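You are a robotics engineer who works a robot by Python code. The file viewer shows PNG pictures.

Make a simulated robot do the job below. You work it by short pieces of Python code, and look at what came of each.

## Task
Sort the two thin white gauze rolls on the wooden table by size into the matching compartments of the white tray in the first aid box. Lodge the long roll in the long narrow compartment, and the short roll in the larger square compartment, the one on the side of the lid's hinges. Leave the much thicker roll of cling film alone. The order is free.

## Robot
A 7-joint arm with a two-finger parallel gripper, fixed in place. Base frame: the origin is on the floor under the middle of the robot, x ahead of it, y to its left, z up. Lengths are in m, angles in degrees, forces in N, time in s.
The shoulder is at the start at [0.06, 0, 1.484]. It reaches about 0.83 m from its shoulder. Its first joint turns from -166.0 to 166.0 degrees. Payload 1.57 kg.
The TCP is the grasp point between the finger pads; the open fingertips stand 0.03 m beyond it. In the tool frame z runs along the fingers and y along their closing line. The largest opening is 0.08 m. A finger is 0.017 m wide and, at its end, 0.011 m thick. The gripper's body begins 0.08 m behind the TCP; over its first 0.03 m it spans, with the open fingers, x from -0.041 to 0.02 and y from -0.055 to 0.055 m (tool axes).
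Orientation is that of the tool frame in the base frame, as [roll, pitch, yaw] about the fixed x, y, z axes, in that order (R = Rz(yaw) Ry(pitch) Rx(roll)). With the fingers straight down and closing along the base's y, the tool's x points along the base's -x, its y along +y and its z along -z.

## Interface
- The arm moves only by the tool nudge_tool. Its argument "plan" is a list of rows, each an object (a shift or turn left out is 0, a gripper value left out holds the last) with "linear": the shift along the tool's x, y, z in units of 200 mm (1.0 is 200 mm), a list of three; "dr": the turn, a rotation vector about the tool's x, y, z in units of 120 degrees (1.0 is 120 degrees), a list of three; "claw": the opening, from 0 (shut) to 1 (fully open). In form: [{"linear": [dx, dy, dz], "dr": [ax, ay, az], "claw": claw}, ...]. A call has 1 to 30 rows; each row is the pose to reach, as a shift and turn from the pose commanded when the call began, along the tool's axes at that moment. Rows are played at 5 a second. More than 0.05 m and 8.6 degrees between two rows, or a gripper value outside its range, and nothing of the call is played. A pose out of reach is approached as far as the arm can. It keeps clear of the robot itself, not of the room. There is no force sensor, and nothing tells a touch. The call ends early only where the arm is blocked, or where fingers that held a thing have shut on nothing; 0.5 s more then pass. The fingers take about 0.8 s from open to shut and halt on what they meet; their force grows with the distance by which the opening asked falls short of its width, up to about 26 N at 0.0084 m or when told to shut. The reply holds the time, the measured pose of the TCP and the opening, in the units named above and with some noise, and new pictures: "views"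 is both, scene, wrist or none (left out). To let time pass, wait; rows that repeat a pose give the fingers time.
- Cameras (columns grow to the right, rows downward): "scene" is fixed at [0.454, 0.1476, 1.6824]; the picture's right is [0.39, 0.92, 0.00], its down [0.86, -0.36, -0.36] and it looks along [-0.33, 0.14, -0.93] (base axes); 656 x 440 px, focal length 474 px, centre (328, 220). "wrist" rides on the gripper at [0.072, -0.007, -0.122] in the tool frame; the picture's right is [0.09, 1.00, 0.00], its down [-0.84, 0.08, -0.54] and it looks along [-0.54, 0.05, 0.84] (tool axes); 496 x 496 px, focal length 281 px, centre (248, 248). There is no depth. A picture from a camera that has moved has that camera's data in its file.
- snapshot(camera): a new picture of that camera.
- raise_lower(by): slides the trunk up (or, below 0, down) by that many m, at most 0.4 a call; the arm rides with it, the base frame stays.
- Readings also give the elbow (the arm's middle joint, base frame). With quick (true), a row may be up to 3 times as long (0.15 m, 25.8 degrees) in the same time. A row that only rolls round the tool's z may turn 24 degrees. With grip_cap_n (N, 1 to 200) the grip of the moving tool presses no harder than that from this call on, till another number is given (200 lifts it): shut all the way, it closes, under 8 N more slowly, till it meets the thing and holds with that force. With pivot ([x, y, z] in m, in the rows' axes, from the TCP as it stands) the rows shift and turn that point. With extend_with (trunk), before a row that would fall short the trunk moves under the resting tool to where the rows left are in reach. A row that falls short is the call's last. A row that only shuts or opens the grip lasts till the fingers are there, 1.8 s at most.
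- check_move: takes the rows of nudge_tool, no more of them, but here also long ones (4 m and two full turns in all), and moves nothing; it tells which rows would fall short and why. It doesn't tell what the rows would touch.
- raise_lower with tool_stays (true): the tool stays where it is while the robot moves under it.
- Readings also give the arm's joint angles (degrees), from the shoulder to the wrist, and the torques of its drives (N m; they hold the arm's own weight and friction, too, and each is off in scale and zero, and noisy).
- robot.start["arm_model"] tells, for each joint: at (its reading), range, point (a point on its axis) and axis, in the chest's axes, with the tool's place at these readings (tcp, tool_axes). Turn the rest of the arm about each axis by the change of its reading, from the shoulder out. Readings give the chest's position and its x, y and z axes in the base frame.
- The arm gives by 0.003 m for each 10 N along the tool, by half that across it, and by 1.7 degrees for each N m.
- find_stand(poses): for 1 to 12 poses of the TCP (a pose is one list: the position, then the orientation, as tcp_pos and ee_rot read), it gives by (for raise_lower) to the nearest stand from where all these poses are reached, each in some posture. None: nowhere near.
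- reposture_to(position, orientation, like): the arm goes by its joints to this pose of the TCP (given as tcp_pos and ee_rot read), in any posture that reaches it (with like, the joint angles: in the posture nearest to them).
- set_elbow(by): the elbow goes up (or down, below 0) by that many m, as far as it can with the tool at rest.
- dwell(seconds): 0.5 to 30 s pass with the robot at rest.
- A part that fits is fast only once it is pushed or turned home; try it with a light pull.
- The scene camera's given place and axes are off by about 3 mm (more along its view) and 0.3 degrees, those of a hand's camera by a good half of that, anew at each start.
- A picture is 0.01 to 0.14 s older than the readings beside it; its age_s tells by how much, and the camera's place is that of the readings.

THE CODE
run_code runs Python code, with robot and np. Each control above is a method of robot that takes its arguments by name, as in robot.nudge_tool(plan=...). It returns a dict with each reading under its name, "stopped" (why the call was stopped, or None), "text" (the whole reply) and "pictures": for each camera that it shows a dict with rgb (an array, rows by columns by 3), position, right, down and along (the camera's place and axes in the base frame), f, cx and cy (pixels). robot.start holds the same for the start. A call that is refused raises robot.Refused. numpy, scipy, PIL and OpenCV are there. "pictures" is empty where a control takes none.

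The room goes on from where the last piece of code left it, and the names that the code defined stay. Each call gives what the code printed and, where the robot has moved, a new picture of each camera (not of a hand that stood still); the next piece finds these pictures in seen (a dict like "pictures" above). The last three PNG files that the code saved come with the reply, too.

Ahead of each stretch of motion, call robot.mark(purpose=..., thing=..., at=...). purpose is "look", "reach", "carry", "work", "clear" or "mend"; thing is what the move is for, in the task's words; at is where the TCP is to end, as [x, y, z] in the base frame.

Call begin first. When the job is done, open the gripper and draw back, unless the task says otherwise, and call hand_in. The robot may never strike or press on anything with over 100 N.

Request:
begin()

```text
The code runs in /workdir/runs/start0.
clock: 0.0
tcp_pos: [0.0151, 0.4292, 1.1043]
ee_rot: [-180.0, 0.0, 180.0]
grip_width: 0.0801
joint angles: [-119.8, 26.9, 31.9, 92.6, -15.3, -115.1, 84.1]
joint torques: [-0.46, 9.16, -1.61, 5.06, -0.04, -0.02, -0.06]
elbow: [-0.0069, 0.1466, 1.2279]
trunk travel left (down, up): [-0.859, 0.131]
chest position: [-0.0014, 0.0001, 1.4832]
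chest axes: [[1.0, 0.0004, 0.0], [-0.0004, 1.0, 0.0], [0.0, 0.0, 1.0]]
at 0 s; pictures: scene, wrist
```

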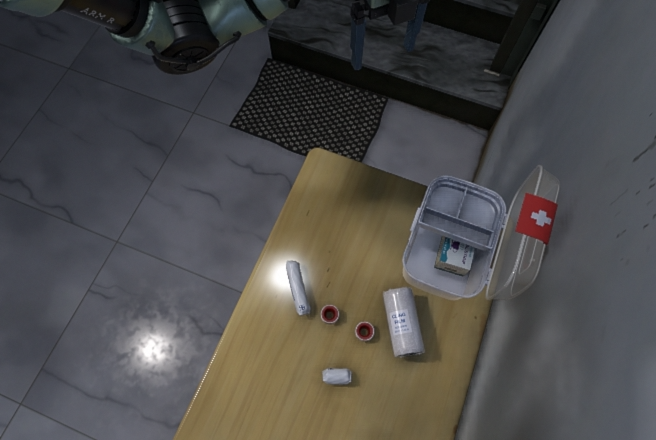

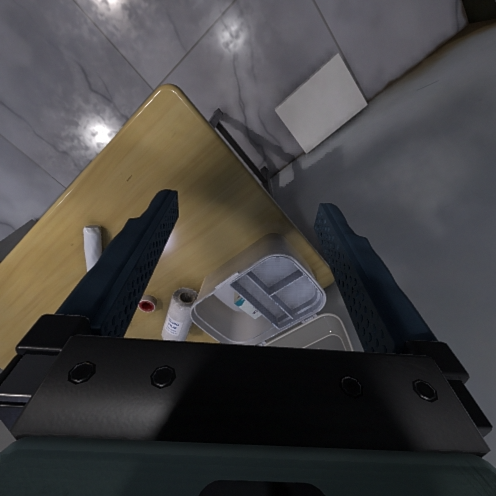

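```python
from PIL import Image
import cv2, json
s=robot.start
print({k:v for k,v in s.items() if k not in('pictures','text')})
for c,p in s['pictures'].items():
    print(c,{k:v for k,v in p.items() if k!='rgb'})
def crop(p,x0,y0,x1,y1,sc,name,gamma=1.0,grid=0):
    im=p['rgb'][y0:y1,x0:x1]
    im=(255*(im/255.)**gamma).astype(np.uint8)
    im=cv2.resize(im,None,fx=sc,fy=sc,interpolation=cv2.INTER_CUBIC)
    if grid:
        for x in range((x0//grid+1)*grid,x1,grid):
            X=int((x-x0+.5)*sc); cv2.line(im,(X,0),(X,8),(255,255,0),1); cv2.putText(im,str(x),(X-12,20),0,0.4,(255,255,0),1)
        for y in range((y0//grid+1)*grid,y1,grid):
            Y=int((y-y0+.5)*sc); cv2.line(im,(0,Y),(8,Y),(255,255,0),1); cv2.putText(im,str(y),(10,Y+4),0,0.4,(255,255,0),1)
    Image.fromarray(im).save(name)
S0=s['pictures']['scene'];W0=s['pictures']['wrist']
crop(S0,390,155,570,315,6,'a.png',grid=10)
crop(S0,270,245,440,400,6,'b.png',grid=10)
crop(W0,170,230,360,360,6,'c.png',grid=10)
```

```text
{'stopped': None, 'clock': 0.0, 'tcp_pos': [0.0151, 0.4292, 1.1043], 'ee_rot': [-180.0, 0.0, 180.0], 'grip_width': 0.0801, 'joint angles': [-119.8, 26.9, 31.9, 92.6, -15.3, -115.1, 84.1], 'joint torques': [-0.46, 9.16, -1.61, 5.06, -0.04, -0.02, -0.06], 'elbow': [-0.0069, 0.1466, 1.2279], 'trunk travel left (down, up)': [-0.859, 0.131], 'chest position': [-0.0014, 0.0001, 1.4832], 'chest axes': [[1.0, 0.0004, 0.0], [-0.0004, 1.0, 0.0], [0.0, 0.0, 1.0]], 'arm_model': {'at': [-119.8, 26.9, 31.91, 92.61, -15.29, -115.11, 84.12], 'range': [[-164.0, 164.0], [-66.0, 124.0], [-147.0, 147.0], [2.0, 147.0], [-164.0, 164.0], [-115.0, 115.0], [-172.0, 172.0]], 'point': [[0.06, 0.0, 0.09], [0.06, 0.0, 0.0], [0.0398, 0.0353, -0.0803], [-0.0049, 0.1456, -0.2559], [-0.0027, 0.2452, -0.2416], [0.0162,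 0.4289, -0.1551], [0.0162, 0.4289, -0.2251]], 'axis': [[0.0, 0.0, -1.0], [0.8678, 0.497, 0.0], [-0.2248, 0.3925, -0.8918], [0.9709, 0.0127, -0.2391], [0.0927, 0.9008, 0.4242], [0.9948, -0.1022, -0.0004], [-0.0004, -0.0001, -1.0]], 'slides': [False, False, False, False, False, False, False], 'tcp': [0.0161, 0.4289, -0.3801], 'tool_axes': [[-1.0, -0.0002, 0.0004], [-0.0002, 1.0, -0.0001], [-0.0004, -0.0001, -1.0]]}}
scene {'position': array([0.454 , 0.1476, 1.6824]), 'right': array([0.3909, 0.9205, 0.    ]), 'down': array([ 0.858 , -0.3644, -0.3619]), 'along': array([-0.3331,  0.1415, -0.9322]), 'f': 474.3, 'cx': 328.0, 'cy': 220.0, 'age_s': 0.02}
wrist {'position': array([-0.0562,  0.4222,  1.2261]), 'right': array([-0.0931,  0.9957,  0.0017]), 'down': array([0.8366, 0.0774, 0.5423]), 'along': array([ 0.5399,  0.0519, -0.8401]), 'f': 281.0, 'cx': 248.0, 'cy': 248.0, 'age_s': 0.021}
at 0 s; pictures: a.png, b.png, c.png
```

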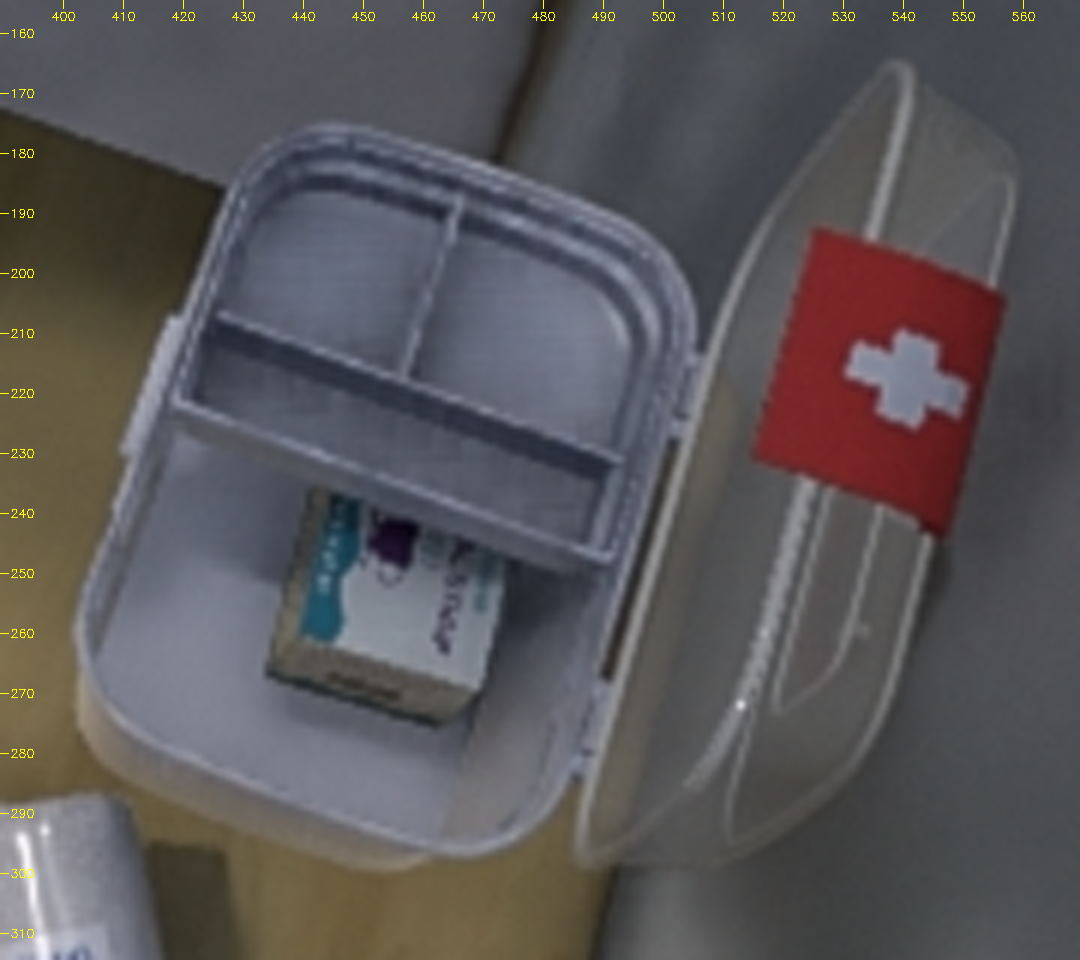

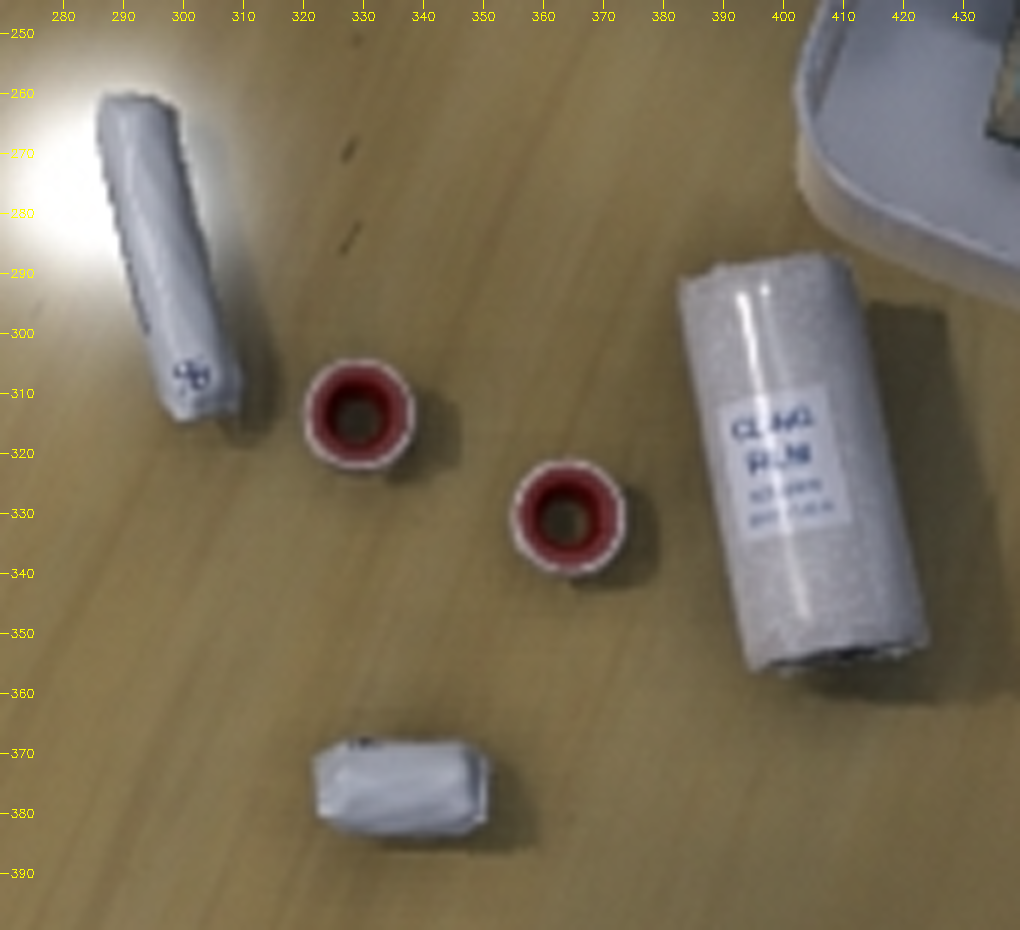

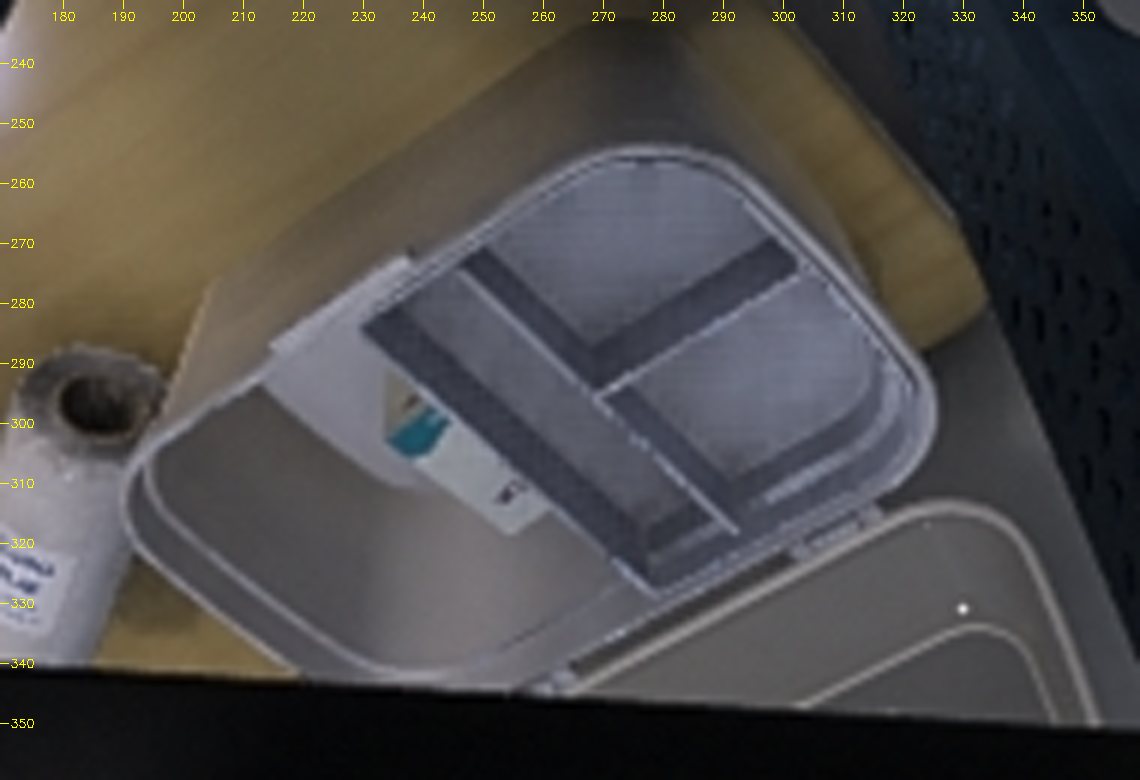

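```python
from scipy.spatial.transform import Rotation as Rot, Slerp
np.set_printoptions(precision=4,suppress=True,linewidth=150)
def ray(p,u,v):
    d=p['along']+p['right']*(u-p['cx'])/p['f']+p['down']*(v-p['cy'])/p['f']
    return np.array(p['position']),d/np.linalg.norm(d)
def tri(*obs):
    A=np.zeros((3,3));b=np.zeros(3);rs=[]
    for p,u,v in obs:
        o,d=ray(p,u,v);M=np.eye(3)-np.outer(d,d);A+=M;b+=M@o;rs.append((o,M))
    x=np.linalg.solve(A,b)
    return x,np.array([np.linalg.norm(M@(x-o)) for o,M in rs])
def onz(p,u,v,z):
    o,d=ray(p,u,v);return o+d*(z-o[2])/d[2]
def proj(p,X):
    r=np.asarray(X)-p['position'];z=r@p['along']
    return np.stack([p['cx']+p['f']*(r@p['right'])/z,p['cy']+p['f']*(r@p['down'])/z],-1)
def avg(cam,n=8):
    ps=[robot.snapshot(camera=cam)['pictures'][cam] for i in range(n)]
    p=dict(ps[-1]);p['rgb']=np.mean([q['rgb'].astype(float) for q in ps],0).round().astype(np.uint8)
    for k in('position','right','down','along'):p[k]=np.mean([q[k] for q in ps],0)
    return p
F={'tablecorner':((314,148),(169,84)),'tape':((364.3,330.7),(147,304)),'T':((457,217.5),(269.5,296)),'LD0':((426,207),(246,274)),'LD1':((492.7,231.7),(292.5,318.3)),'O0':((419,221),(229.5,284)),'O1':((491,247.5),(279,329)),'SD':((466,187.5),(303,275)),'longend':((292,261),(92,228))}
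for k,(a,b) in F.items():print(k,*tri((S0,*a),(W0,*b)))
crop(W0,60,200,210,350,6,'a.png',grid=10)
crop(W0,0,0,496,496,2,'b.png',gamma=.7,grid=50)
crop(S0,0,0,656,440,2,'c.png',gamma=.7,grid=50)
```

```text
tablecorner [-0.0272  0.3198  0.7931] [0.0002 0.0002]
tape [0.3655 0.2566 0.8086] [0. 0.]
T [0.255  0.4869 0.8817] [0.0004 0.0004]
LD0 [0.2142 0.4448 0.8804] [0.0001 0.0001]
LD1 [0.3039 0.5338 0.8804] [0.0008 0.0008]
O0 [0.2345 0.4201 0.8828] [0.0005 0.0005]
O1 [0.3292 0.5139 0.8841] [0.0004 0.0004]
SD [0.208  0.5329 0.8799] [0.0011 0.0011]
longend [0.1937 0.184  0.8128] [0.0003 0.0003]
at 0 s; pictures: a.png, b.png, c.png
```

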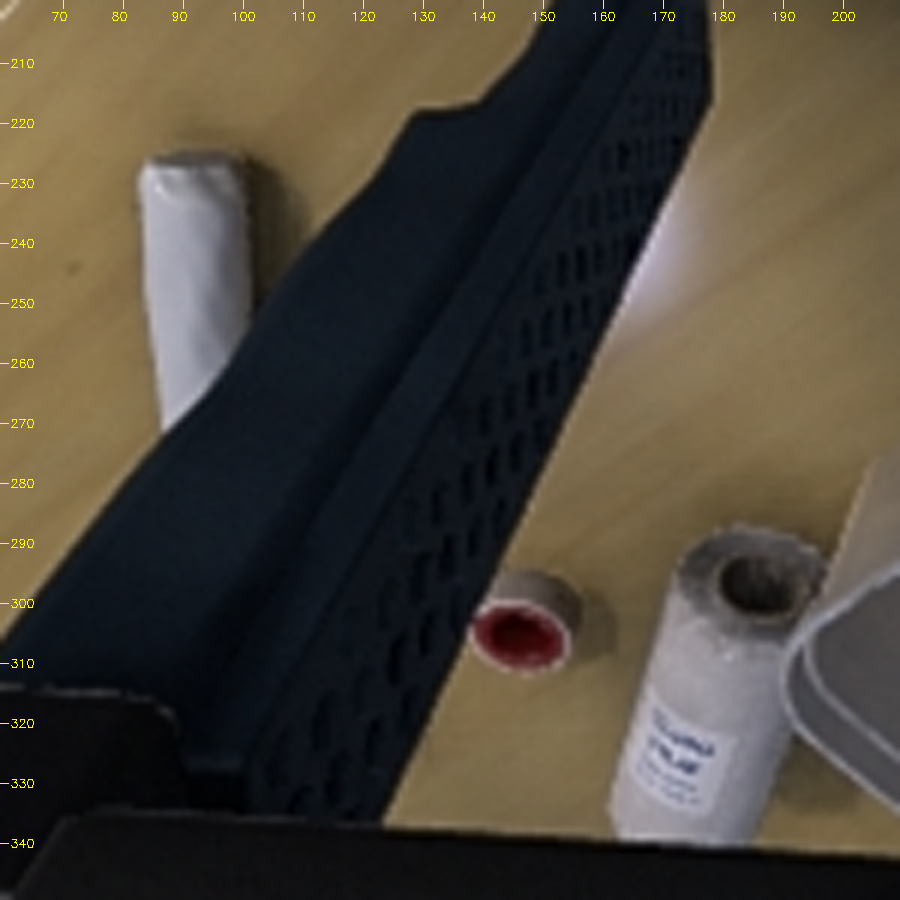

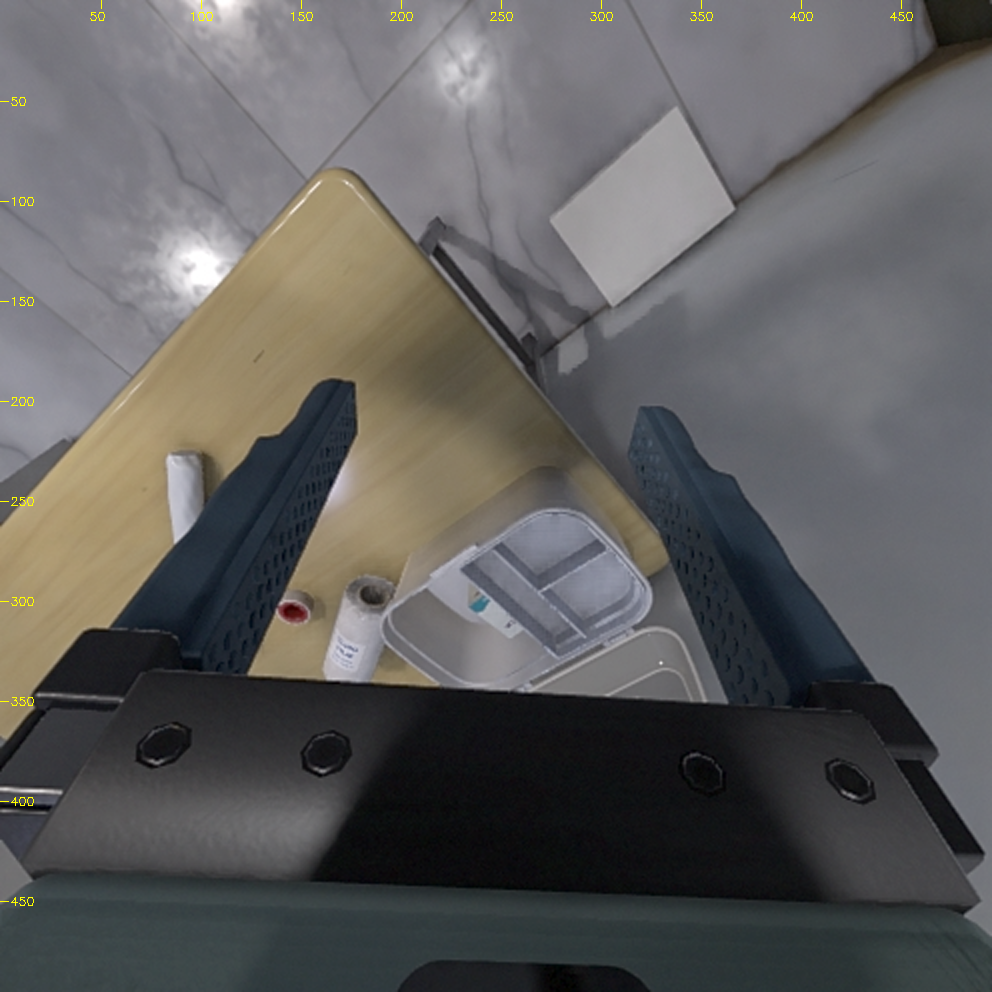

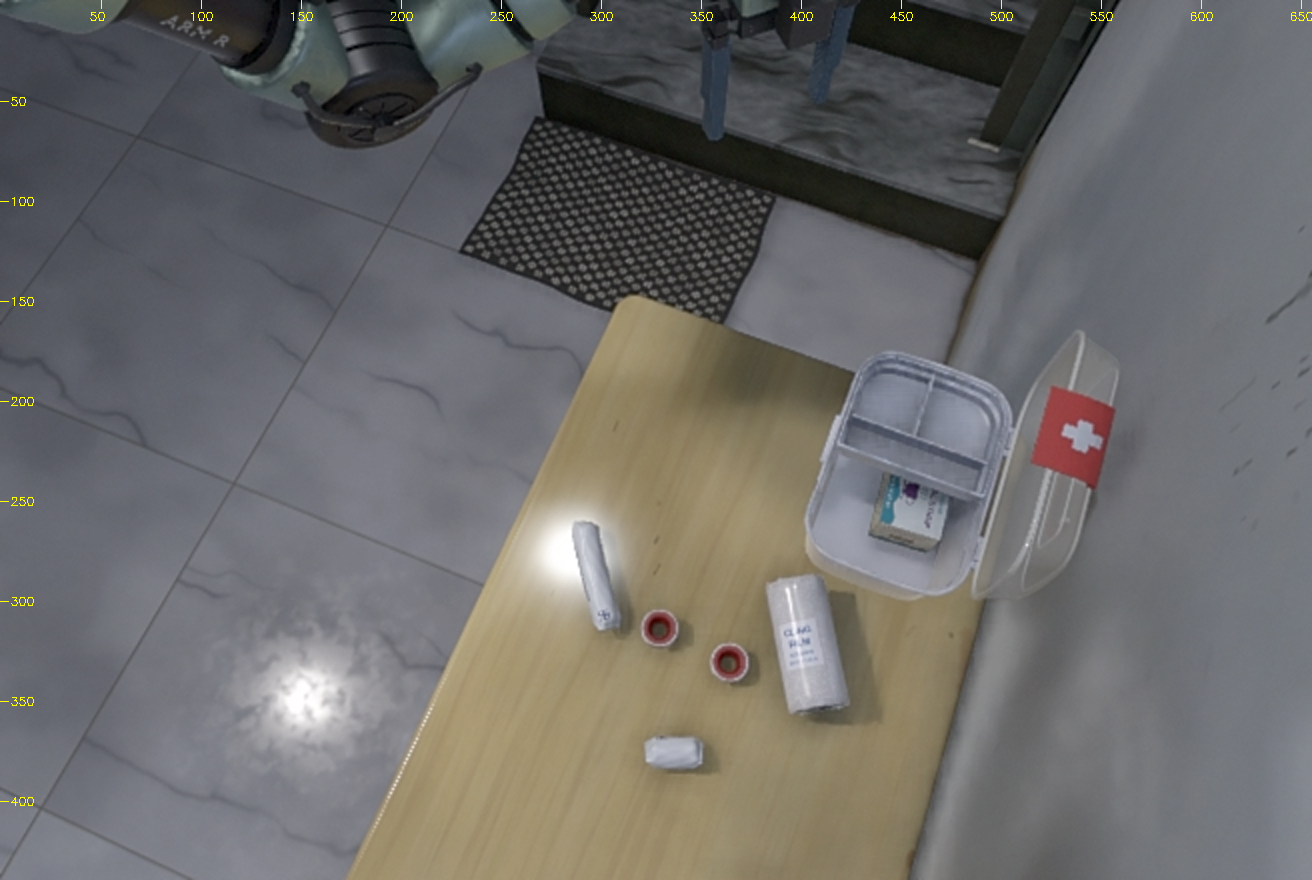

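```python
SA=avg('scene',8);WA=avg('wrist',8)
print(WA['position'],W0['position'])
def crop2(p,x0,y0,x1,y1,sc,name,grid=10,pts=None,lo=None,hi=None,lines=None):
    im=p['rgb'][y0:y1,x0:x1].astype(np.float32)
    lo=np.percentile(im,.5) if lo is None else lo;hi=np.percentile(im,99.7) if hi is None else hi
    im=cv2.resize(im,None,fx=sc,fy=sc,interpolation=cv2.INTER_LANCZOS4)
    im=np.ascontiguousarray((np.clip((im-lo)/(hi-lo),0,1)*255).astype(np.uint8))
    if grid:
        for x in range((x0//grid+1)*grid,x1,grid):
            X=int((x-x0+.5)*sc); cv2.line(im,(X,0),(X,8),(255,255,0),1); cv2.putText(im,str(x),(X-12,20),0,0.4,(255,255,0),1)
        for y in range((y0//grid+1)*grid,y1,grid):
            Y=int((y-y0+.5)*sc); cv2.line(im,(0,Y),(8,Y),(255,255,0),1); cv2.putText(im,str(y),(10,Y+4),0,0.4,(255,255,0),1)
    f=lambda X:tuple(int(round(t)) for t in (proj(p,X)-[x0,y0]+.5)*sc)
    if pts is not None:
        for X in pts: cv2.circle(im,f(X),3,(255,0,0),-1)
    if lines is not None:
        for L in lines:
            for a,b in zip(L[:-1],L[1:]):cv2.line(im,f(a),f(b),(0,255,0),1)
    Image.fromarray(im).save(name)
crop2(SA,405,165,515,260,10,'a.png')
crop2(WA,220,245,335,340,10,'b.png')
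crop2(SA,275,250,365,395,8,'c.png')
print('mark',tri((SA,307.5,213),(WA,129.5,178)))
```

```text
[-0.0562  0.4222  1.2261] [-0.0562  0.4222  1.2261]
mark (array([0.1072, 0.2506, 0.7951]), array([0.0006, 0.0006]))
at 0 s; pictures: a.png, b.png, c.png
```

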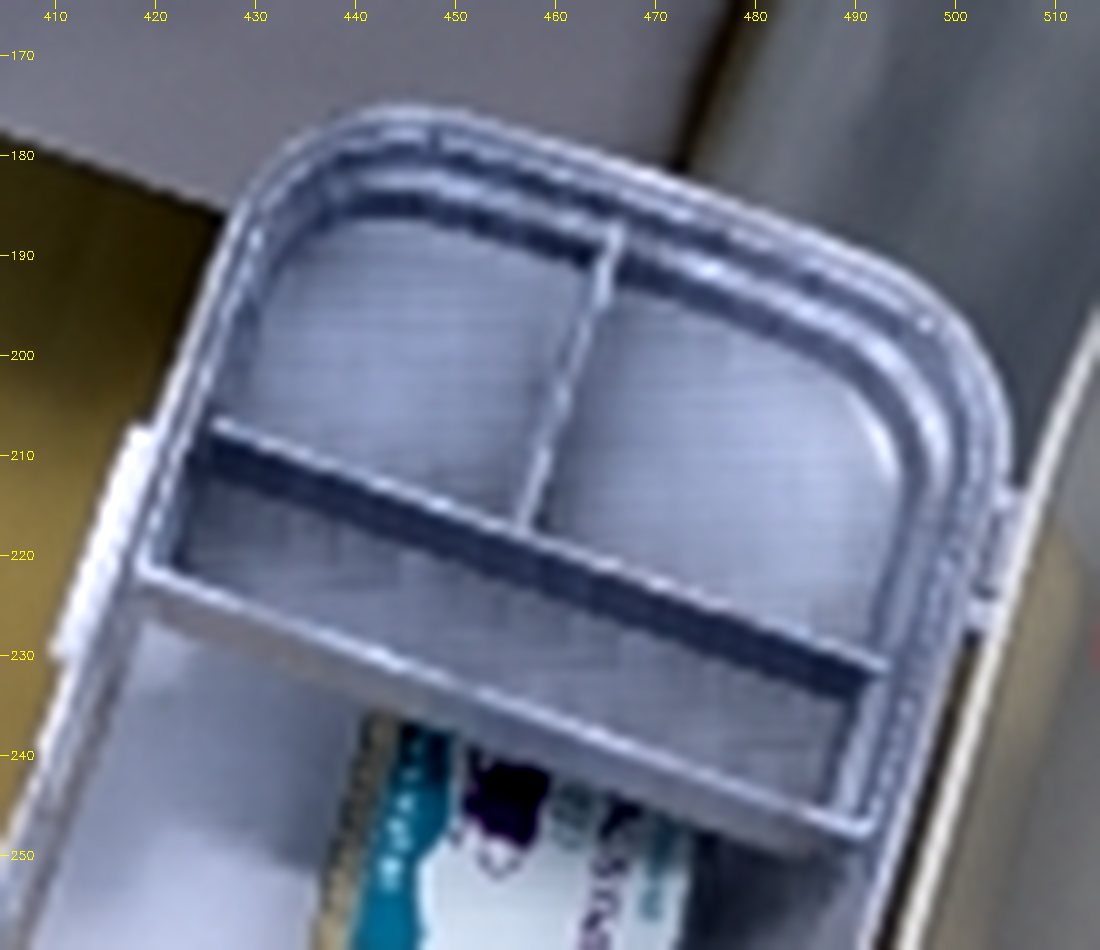

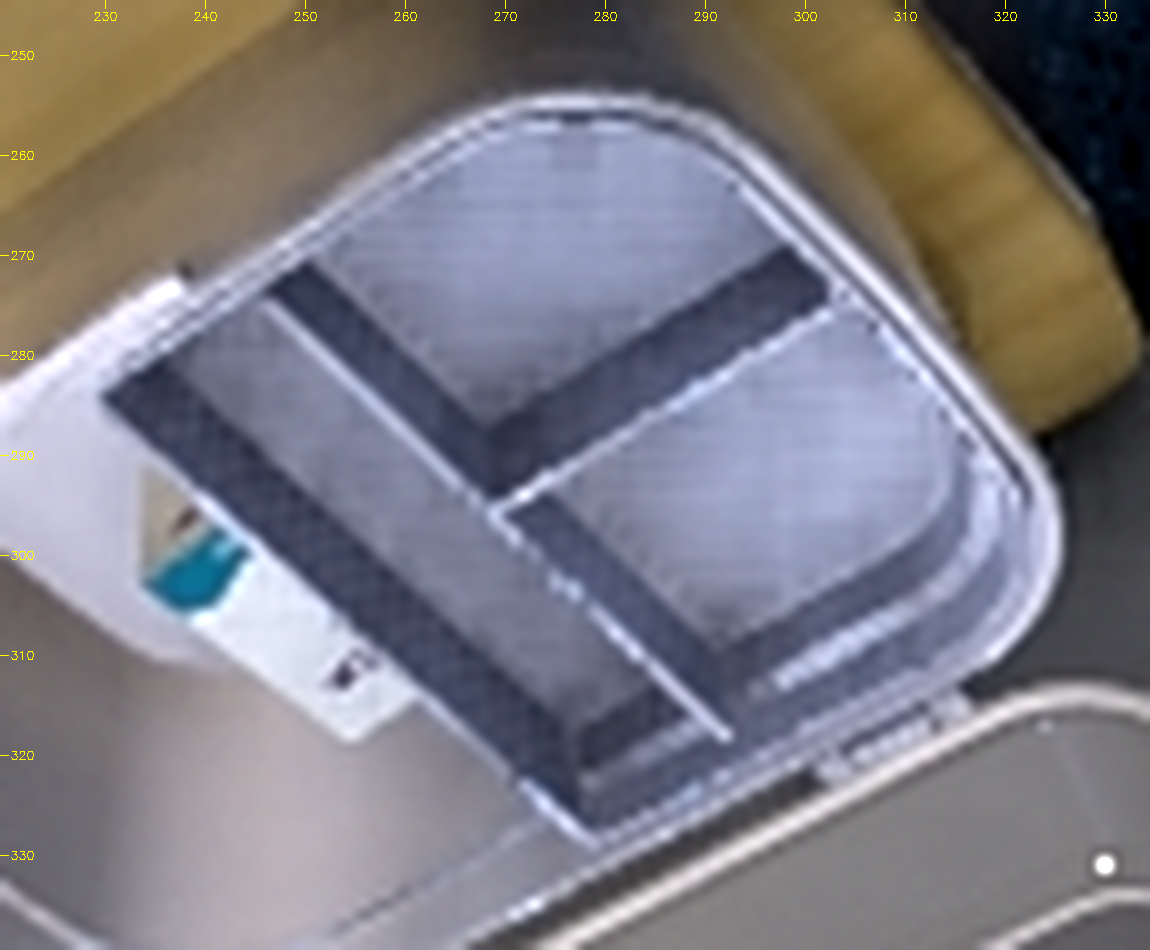

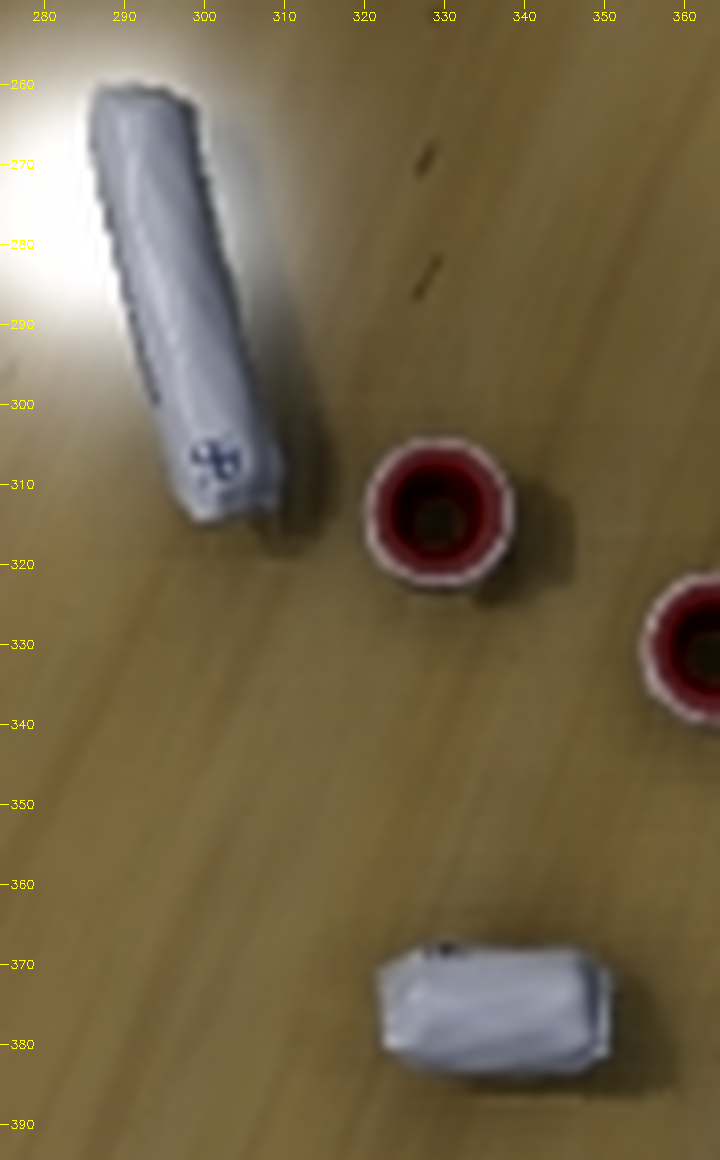

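```python
F={'T':((456.8,218),(269,295.8)),'LD0':((426,207),(245.5,274.3)),'LD1':((493,231.2),(292.5,318.3)),'O0':((418.7,221.3),(229,284.5)),'O1':((491,247.7),(279,329)),'SD':((466.3,187.3),(303.5,275.3)),
'floorO1':((486.5,250.5),(277,318.3)),'hingeA':((503,226),(302.5,321.3)),'hingeB':((505,214.5),(314.5,315.3))}
P={}
for k,(a,b) in F.items():P[k],e=tri((SA,*a),(WA,*b));print(k,P[k],e)
ua=(P['LD1']-P['LD0'])+(P['O1']-P['O0']);ua[2]=0;ua/=np.linalg.norm(ua);va=np.array([-ua[1],ua[0],0])
print('tray angle',np.degrees(np.arctan2(ua[1],ua[0])))
loc=lambda X:np.array([(X-P['T'])@ua,(X-P['T'])@va,X[2]])
for k in P:print(k,loc(P[k]))
for z in(.85,.855,.86,.865):print(z,proj(WA,[*P['T'][:2],z]),proj(SA,[*P['T'][:2],z]))
# rolls
for nm,pp in {'long':[(292,260.5),(302.8,314.2),(289.3,286),(303.3,283.5)],'short':[(322,376),(350.8,376),(336,368),(336,383.7)]}.items():
    Q=[onz(SA,*q,.807) for q in pp];d=Q[1]-Q[0]
    print(nm,(Q[0]+Q[1])/2,(Q[2]+Q[3])/2,'len',np.linalg.norm(d),'ang',np.degrees(np.arctan2(d[1],d[0])),'w',np.linalg.norm(Q[2]-Q[3]))
print('tapes',onz(SA,329.3,313.5,.81),onz(SA,364.3,330.7,.81))
print('table far edge',[loc(onz(SA,*q,.793)) for q in[(491,303),(456,438)]])
# lid: rays against plane v=const
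def onv(p,u,v,vv):
    o,d=ray(p,u,v);t=(vv-(o-P['T'])@va)/(d@va);return o+t*d
for q in[(525,234),(515,230),(525,192),(557,204),(547,244),(539,165),(559,183),(512,273),(486,298)]:
    print(q,[loc(onv(SA,*q,vv)) for vv in(-.13,-.03,.07)])
print('box end',loc(onz(SA,440,292,.885)),loc(onz(SA,470,182.5,.885)),loc(onz(SA,497,240,.885)),loc(onz(SA,422,200,.885)))
crop2(SA,470,150,580,310,7,'a.png')
```

```text
T [0.2555 0.4863 0.8809] [0.0003 0.0003]
LD0 [0.2143 0.4443 0.8812] [0.0001 0.0001]
LD1 [0.3034 0.534  0.8811] [0.0004 0.0004]
O0 [0.235  0.4192 0.8835] [0.0006 0.0006]
O1 [0.3295 0.5139 0.8838] [0.0005 0.0005]
SD [0.208  0.5334 0.8804] [0.0012 0.0012]
floorO1 [0.3273 0.5129 0.8612] [0.0005 0.0005]
hingeA [0.3029 0.5514 0.8875] [0.0005 0.0005]
hingeB [0.2853 0.5671 0.8883] [0.0007 0.0007]
tray angle 45.11315252973288
T [0.     0.     0.8809]
LD0 [-0.0588 -0.0006  0.8812]
LD1 [ 0.0676 -0.0004  0.8811]
O0 [-0.062  -0.0329  0.8835]
O1 [ 0.0718 -0.033   0.8838]
SD [-0.0001  0.0668  0.8804]
floorO1 [ 0.0696 -0.0322  0.8612]
hingeA [0.0796 0.0122 0.8875]
hingeB [0.0782 0.0359 0.8883]
0.85 [267.7215 283.5805] [452.8084 223.9711]
0.855 [267.8978 285.466 ] [453.4655 223.0226]
0.86 [268.0773 287.3847] [454.1295 222.0641]
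0.865 [268.2599 289.3372] [454.8006 221.0954]
long [0.2425 0.1748 0.807 ] [0.2381 0.1746 0.807 ] len 0.10496243837451442 ang -10.539333475742172 w 0.026643438120542706
short [0.4174 0.1792 0.807 ] [0.4168 0.1787 0.807 ] len 0.05056784770246742 ang 66.99098543955508 w 0.026227170393618812
tapes [0.3124 0.2104 0.81  ] [0.3657 0.2565 0.81  ]
table far edge [array([ 0.1189, -0.1005,  0.793 ]), array([ 0.123 , -0.3483,  0.793 ])]
(525, 234) [array([ 0.0402, -0.13  ,  1.1761]), array([ 0.0963, -0.03  ,  0.9734]), array([0.1524, 0.07  , 0.7707])]
(515, 230) [array([ 0.0283, -0.13  ,  1.1772]), array([ 0.0796, -0.03  ,  0.9749]), array([0.1309, 0.07  , 0.7725])]
(525, 192) [array([ 0.0062, -0.13  ,  1.2625]), array([ 0.0487, -0.03  ,  1.0944]), array([0.0912, 0.07  , 0.9262])]
(557, 204) [array([ 0.0383, -0.13  ,  1.2608]), array([ 0.0936, -0.03  ,  1.092 ]), array([0.149 , 0.07  , 0.9232])]
(547, 244) [array([ 0.0676, -0.13  ,  1.171 ]), array([ 0.1346, -0.03  ,  0.9662]), array([0.2017, 0.07  , 0.7614])]
(539, 165) [array([-0.0012, -0.13  ,  1.3131]), array([ 0.0382, -0.03  ,  1.1652]), array([0.0777, 0.07  , 1.0173])]
(559, 183) [array([ 0.024 , -0.13  ,  1.2964]), array([ 0.0736, -0.03  ,  1.1418]), array([0.1232, 0.07  , 0.9873])]
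(512, 273) [array([ 0.0719, -0.13  ,  1.0495]), array([ 0.1407, -0.03  ,  0.796 ]), array([0.2095, 0.07  , 0.5426])]
(486, 298) [array([ 0.082, -0.13 ,  0.903]), array([ 0.1549, -0.03  ,  0.5908]), array([0.2277, 0.07  , 0.2787])]
box end [ 0.0108 -0.1434  0.885 ] [0.0021 0.0755 0.885 ] [ 0.0773 -0.016   0.885 ] [-0.0699  0.0083  0.885 ]
at 0 s; pictures: a.png
```

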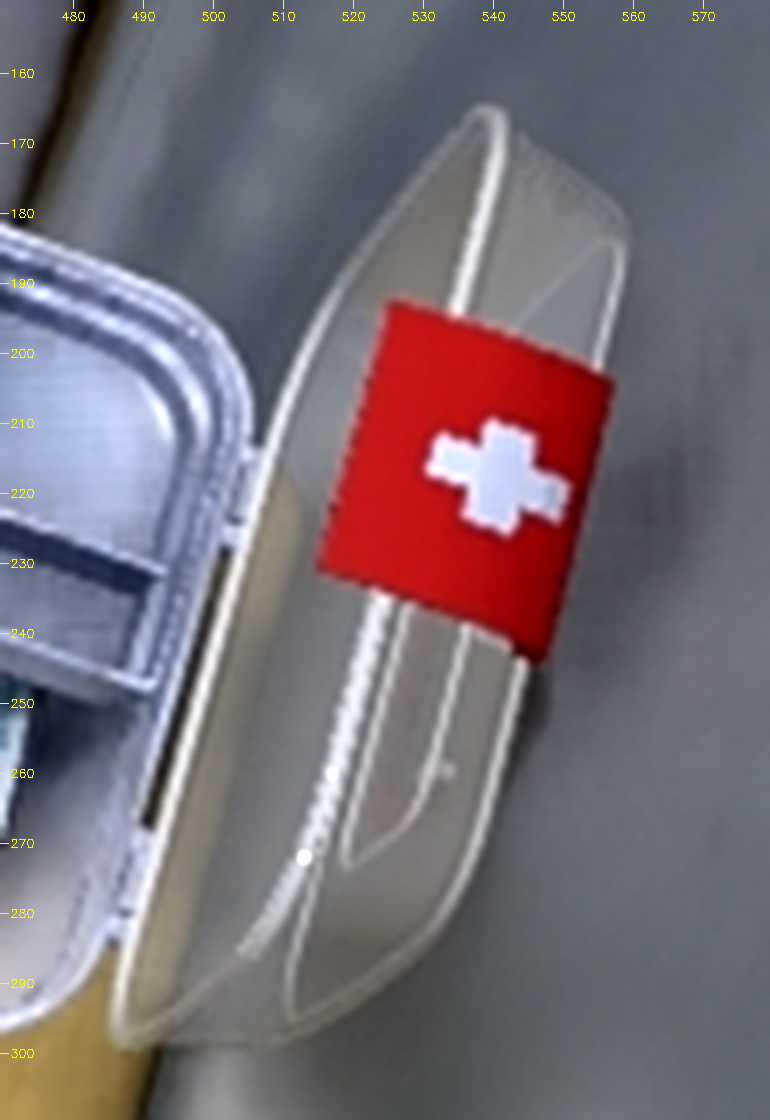

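```python
Z=np.array([0,0,1.])
def Rtool(ang,tilt):
    a=np.array([np.cos(np.radians(ang)),np.sin(np.radians(ang)),0]);t=np.radians(tilt)
    z=np.sin(t)*a-np.cos(t)*Z;x=-np.cos(t)*a-np.sin(t)*Z
    return np.stack([x,np.cross(z,x),z],1)
def tcp_of(tip,R):return np.asarray(tip)-0.03*R[:,2]
def glob(u,v,z):
    X=P['T']+u*ua+v*va;X[2]=z;return X
cmd={'p':np.array(s['tcp_pos']),'R':Rot.from_euler('xyz',s['ee_rot'],degrees=True).as_matrix(),'c':1.0}
def rows_of(poses,base=None):
    b=base or cmd;out=[]
    for p,R,c in poses:
        r={'linear':(b['R'].T@(p-b['p'])/0.2).tolist(),'dr':(Rot.from_matrix(b['R'].T@R).as_rotvec(degrees=True)/120).tolist()}
        if c is not None:r['claw']=float(c)
        out.append(r)
    return out
Rs=Rtool(67,15);Rp=Rtool(45,15);Rl=Rtool(-10.5,8);Rlp=Rtool(45,8)
W=[(tcp_of([.417,.179,.87],Rs),Rs),(tcp_of([.417,.179,.799],Rs),Rs),(tcp_of([.40,.21,.93],Rs),Rs),(tcp_of(glob(.033,.031,.93),Rp),Rp),(tcp_of(glob(.033,.031,.866),Rp),Rp),(tcp_of(glob(.02,.031,.93),Rp),Rp),
(tcp_of([.24,.175,.87],Rl),Rl),(tcp_of([.24,.175,.80],Rl),Rl),(tcp_of([.24,.2,.93],Rl),Rl),(tcp_of(glob(.004,-.016,.93),Rlp),Rlp),(tcp_of(glob(.004,-.016,.886),Rlp),Rlp)]
print(robot.check_move(plan=rows_of([(p,R,None) for p,R in W]))['text'])
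tips=[cmd['p']+cmd['R']@np.array([x,y,z]) for x in(-.0085,.0085) for y in(-.04,.04,-.051,.051) for z in(.03,)]+[cmd['p']+cmd['R']@np.array([x,y,0]) for x in(-.0085,.0085) for y in(-.04,.04)]
crop2(WA,120,170,380,290,5,'a.png',pts=tips,lo=0,hi=120)
tips=[cmd['p']+cmd['R']@np.array([x,y,z]) for x in(-.0085,.0085) for y in(-.04,.04,-.051,.051) for z in(.03,)]
crop2(SA,330,0,440,85,10,'b.png',pts=tips,lo=0,hi=120)
print('latch',loc(onv(SA,520,211,-.034)))
```

```text
would fall short: row 5, 6 (row 5: the arm is stretched; short by 0.043 m and 0.0 degrees; another posture of the arm reaches the last pose; with extend_with the robot looks for a place from which the rows are in reach)
latch [ 0.0611 -0.034   1.0465]
at 0 s; pictures: scene, wrist, a.png, b.png
```

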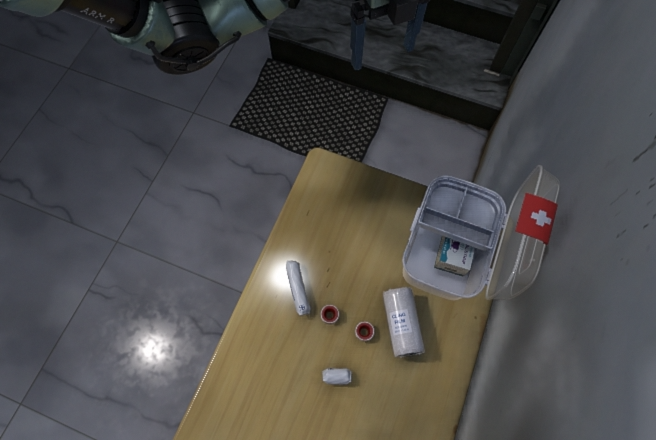

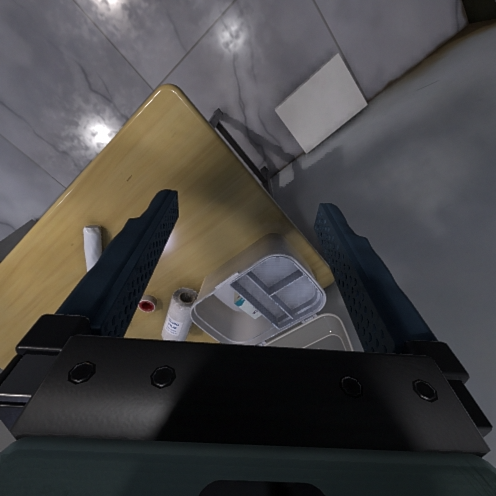

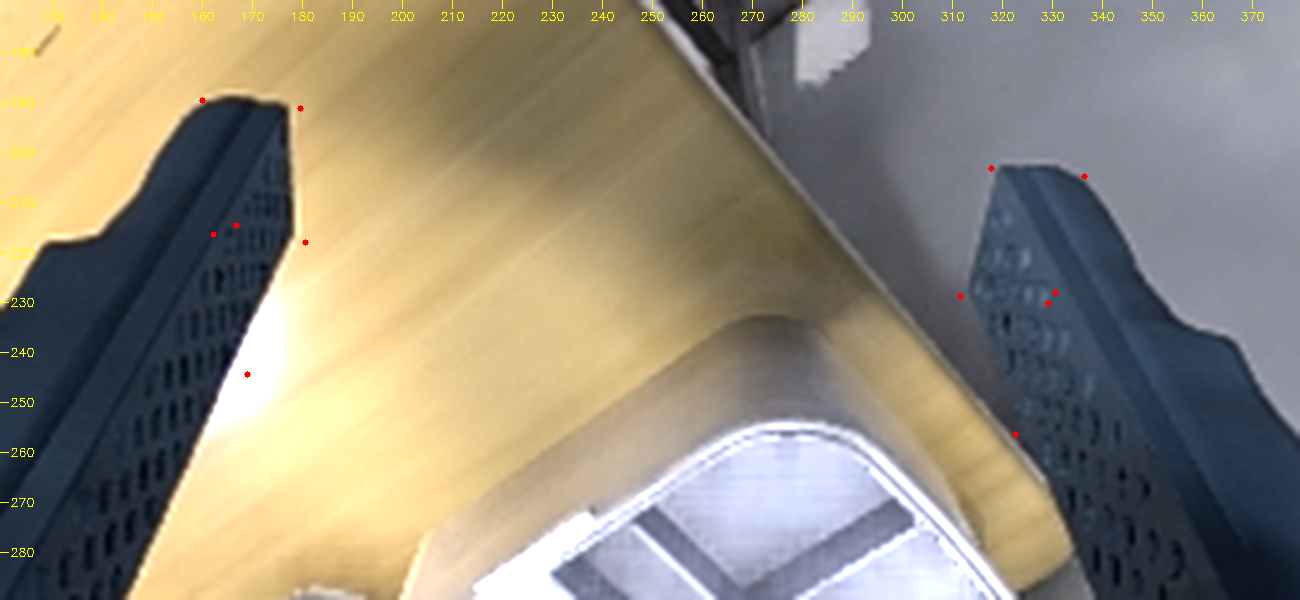

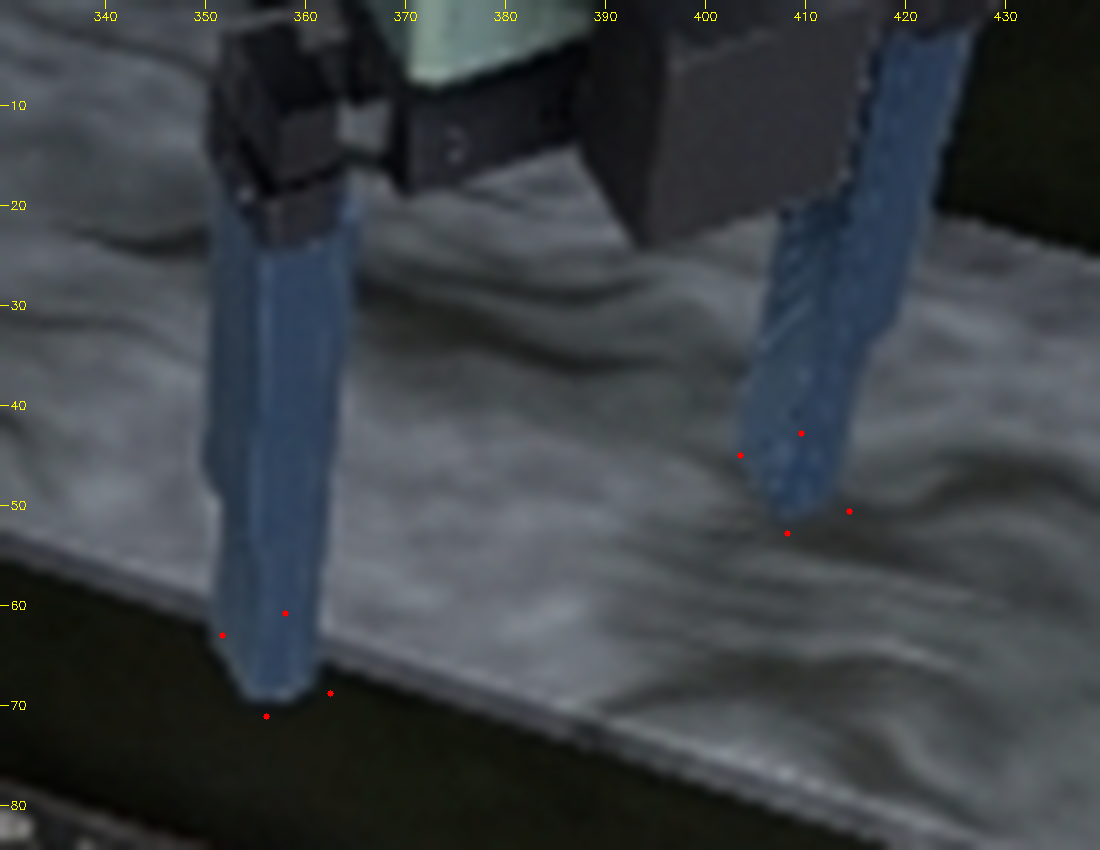

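```python
def pl(p,R):return [*map(float,p),*map(float,Rot.from_matrix(R).as_euler('xyz',degrees=True))]
print(robot.find_stand(poses=[pl(p,R) for p,R in W])['text'])
AM=s['arm_model']
def fk(q):
    T=np.eye(4);pts=[]
    for i in range(7):
        a=np.array(AM['axis'][i]);a=a/np.linalg.norm(a);o=np.array(AM['point'][i])
        pts.append(T[:3,:3]@o+T[:3,3])
        M=np.eye(4);M[:3,:3]=Rot.from_rotvec(a*np.radians(q[i]-AM['at'][i])).as_matrix();M[:3,3]=o-M[:3,:3]@o
        T=T@M
    return T[:3,:3]@np.array(AM['tcp'])+T[:3,3],T[:3,:3]@np.array(AM['tool_axes']).T,pts
from scipy.optimize import least_squares
rg=np.array(AM['range'])
def ik(p,R,q0,chest):
    def f(q):
        pp,RR,_=fk(q);return np.r_[(pp+chest-p)*100,Rot.from_matrix(RR@R.T).as_rotvec()*30,(q-q0)*1e-3]
    r=least_squares(f,np.clip(q0,rg[:,0]+.1,rg[:,1]-.1),bounds=(rg[:,0],rg[:,1]));return r.x,np.linalg.norm(r.fun[:6])
for dz in(-.10,-.14):
    q=np.array(AM['at']);ch=np.array(s['chest position'])+[0,0,dz];print(dz)
    for p,R in W:
        q,e=ik(p,R,q,ch);print(q.round(0),round(e,3),(fk(q)[2][3]+ch).round(2))
```

```text
by: -0.3
-0.1
[-70.   7.  55.  97.   6. -92. -52.] 0.001 [0.1  0.04 1.09]
[-69.   8.  56.  83.   6. -79. -55.] 0.0 [0.1  0.04 1.09]
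[ -74.    9.   53.  107.    4. -102.  -46.] 0.0 [0.1  0.06 1.09]
[-91.  42.  36.  61. -27. -81.  15.] 0.0 [0.07 0.22 1.17]
[-88.  42.  36.  46. -28. -69.  19.] 0.0 [0.08 0.22 1.18]
[-94.  39.  37.  65. -26. -83.  16.] 0.0 [0.06 0.21 1.16]
[-75. -20.  18. 121.  -1. -99.  68.] 0.0 [ 0.05 -0.07  1.09]
[-75. -20.  17. 107.  -2. -86.  70.] 0.0 [ 0.05 -0.07  1.09]
[ -76.  -13.   18.  127.   -4. -112.   67.] 0.0 [ 0.06 -0.04  1.08]
[-70.  33.   4.  69.  -5. -95.  21.] 0.0 [0.13 0.18 1.15]
[-70.  33.   4.  61.  -5. -87.  21.] 0.0 [0.12 0.18 1.15]
-0.14
[-68.   9.  53. 103.   5. -99. -51.] 0.001 [0.11 0.05 1.05]
[-69.   7.  54.  92.   7. -86. -52.] 0.0 [0.1  0.04 1.05]
[ -70.   13.   51.  112.    1. -110.  -47.] 0.0 [0.11 0.07 1.05]
[-92.  42.  34.  67. -27. -88.  14.] 0.0 [0.07 0.22 1.14]
[-90.  41.  35.  56. -26. -77.  17.] 0.0 [0.08 0.22 1.13]
[-94.  40.  35.  71. -26. -90.  15.] 0.0 [0.06 0.21 1.13]
[ -75.  -18.   19.  127.   -2. -107.   67.] 0.0 [ 0.05 -0.07  1.05]
[-75. -20.  18. 115.  -2. -93.  69.] 0.0 [ 0.05 -0.08  1.05]
[  13.  -18.  -59.  132.  -25. -115.   42.] 0.003 [-0.01  0.04  1.05]
[-43.  40. -41.  74.  21. -99.  38.] 0.001 [0.2  0.16 1.13]
[-44.  39. -41.  68.  20. -92.  37.] 0.0 [0.19 0.16 1.12]
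at 0 s; pictures: scene, wrist
```

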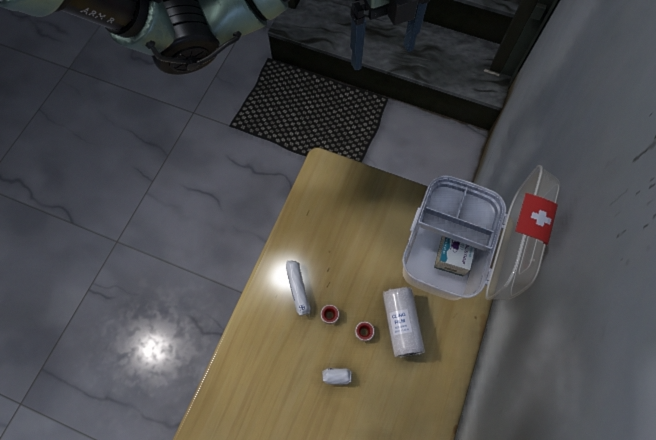

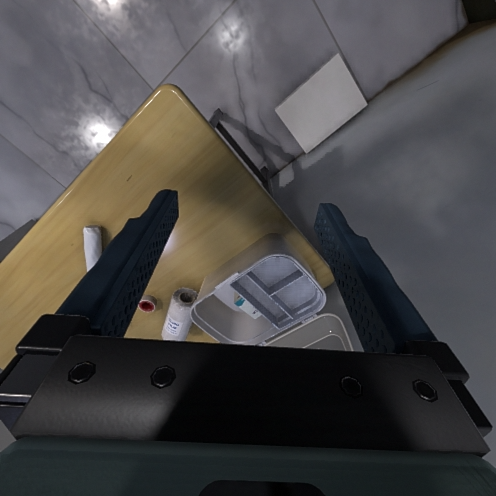

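```python
for i,(p,R) in enumerate(W):
    print(i,robot.find_stand(poses=[pl(p,R)])['text'],'| as if trunk -0.1:',robot.find_stand(poses=[pl(p+0.1*Z,R)])['text'])
for d in(.07,.1,.13):
    print(d,robot.check_move(plan=rows_of([(p+d*Z,R,None) for p,R in W]))['text'])
```

```text
0 by: -0.1 | as if trunk -0.1: by: 0.0
1 by: -0.2 | as if trunk -0.1: by: -0.1
2 by: 0.0 | as if trunk -0.1: by: 0.0
3 by: -0.3 | as if trunk -0.1: by: -0.2
4 by: -0.3 | as if trunk -0.1: by: -0.2
5 by: -0.3 | as if trunk -0.1: by: -0.2
6 by: 0.0 | as if trunk -0.1: by: 0.0
7 by: -0.1 | as if trunk -0.1: by: 0.0
8 by: 0.0 | as if trunk -0.1: by: 0.0
9 by: -0.3 | as if trunk -0.1: by: -0.2
10 by: -0.3 | as if trunk -0.1: by: -0.2
0.07 every row is in reach
0.1 every row is in reach
0.13 every row is in reach
at 0 s; pictures: scene, wrist
```

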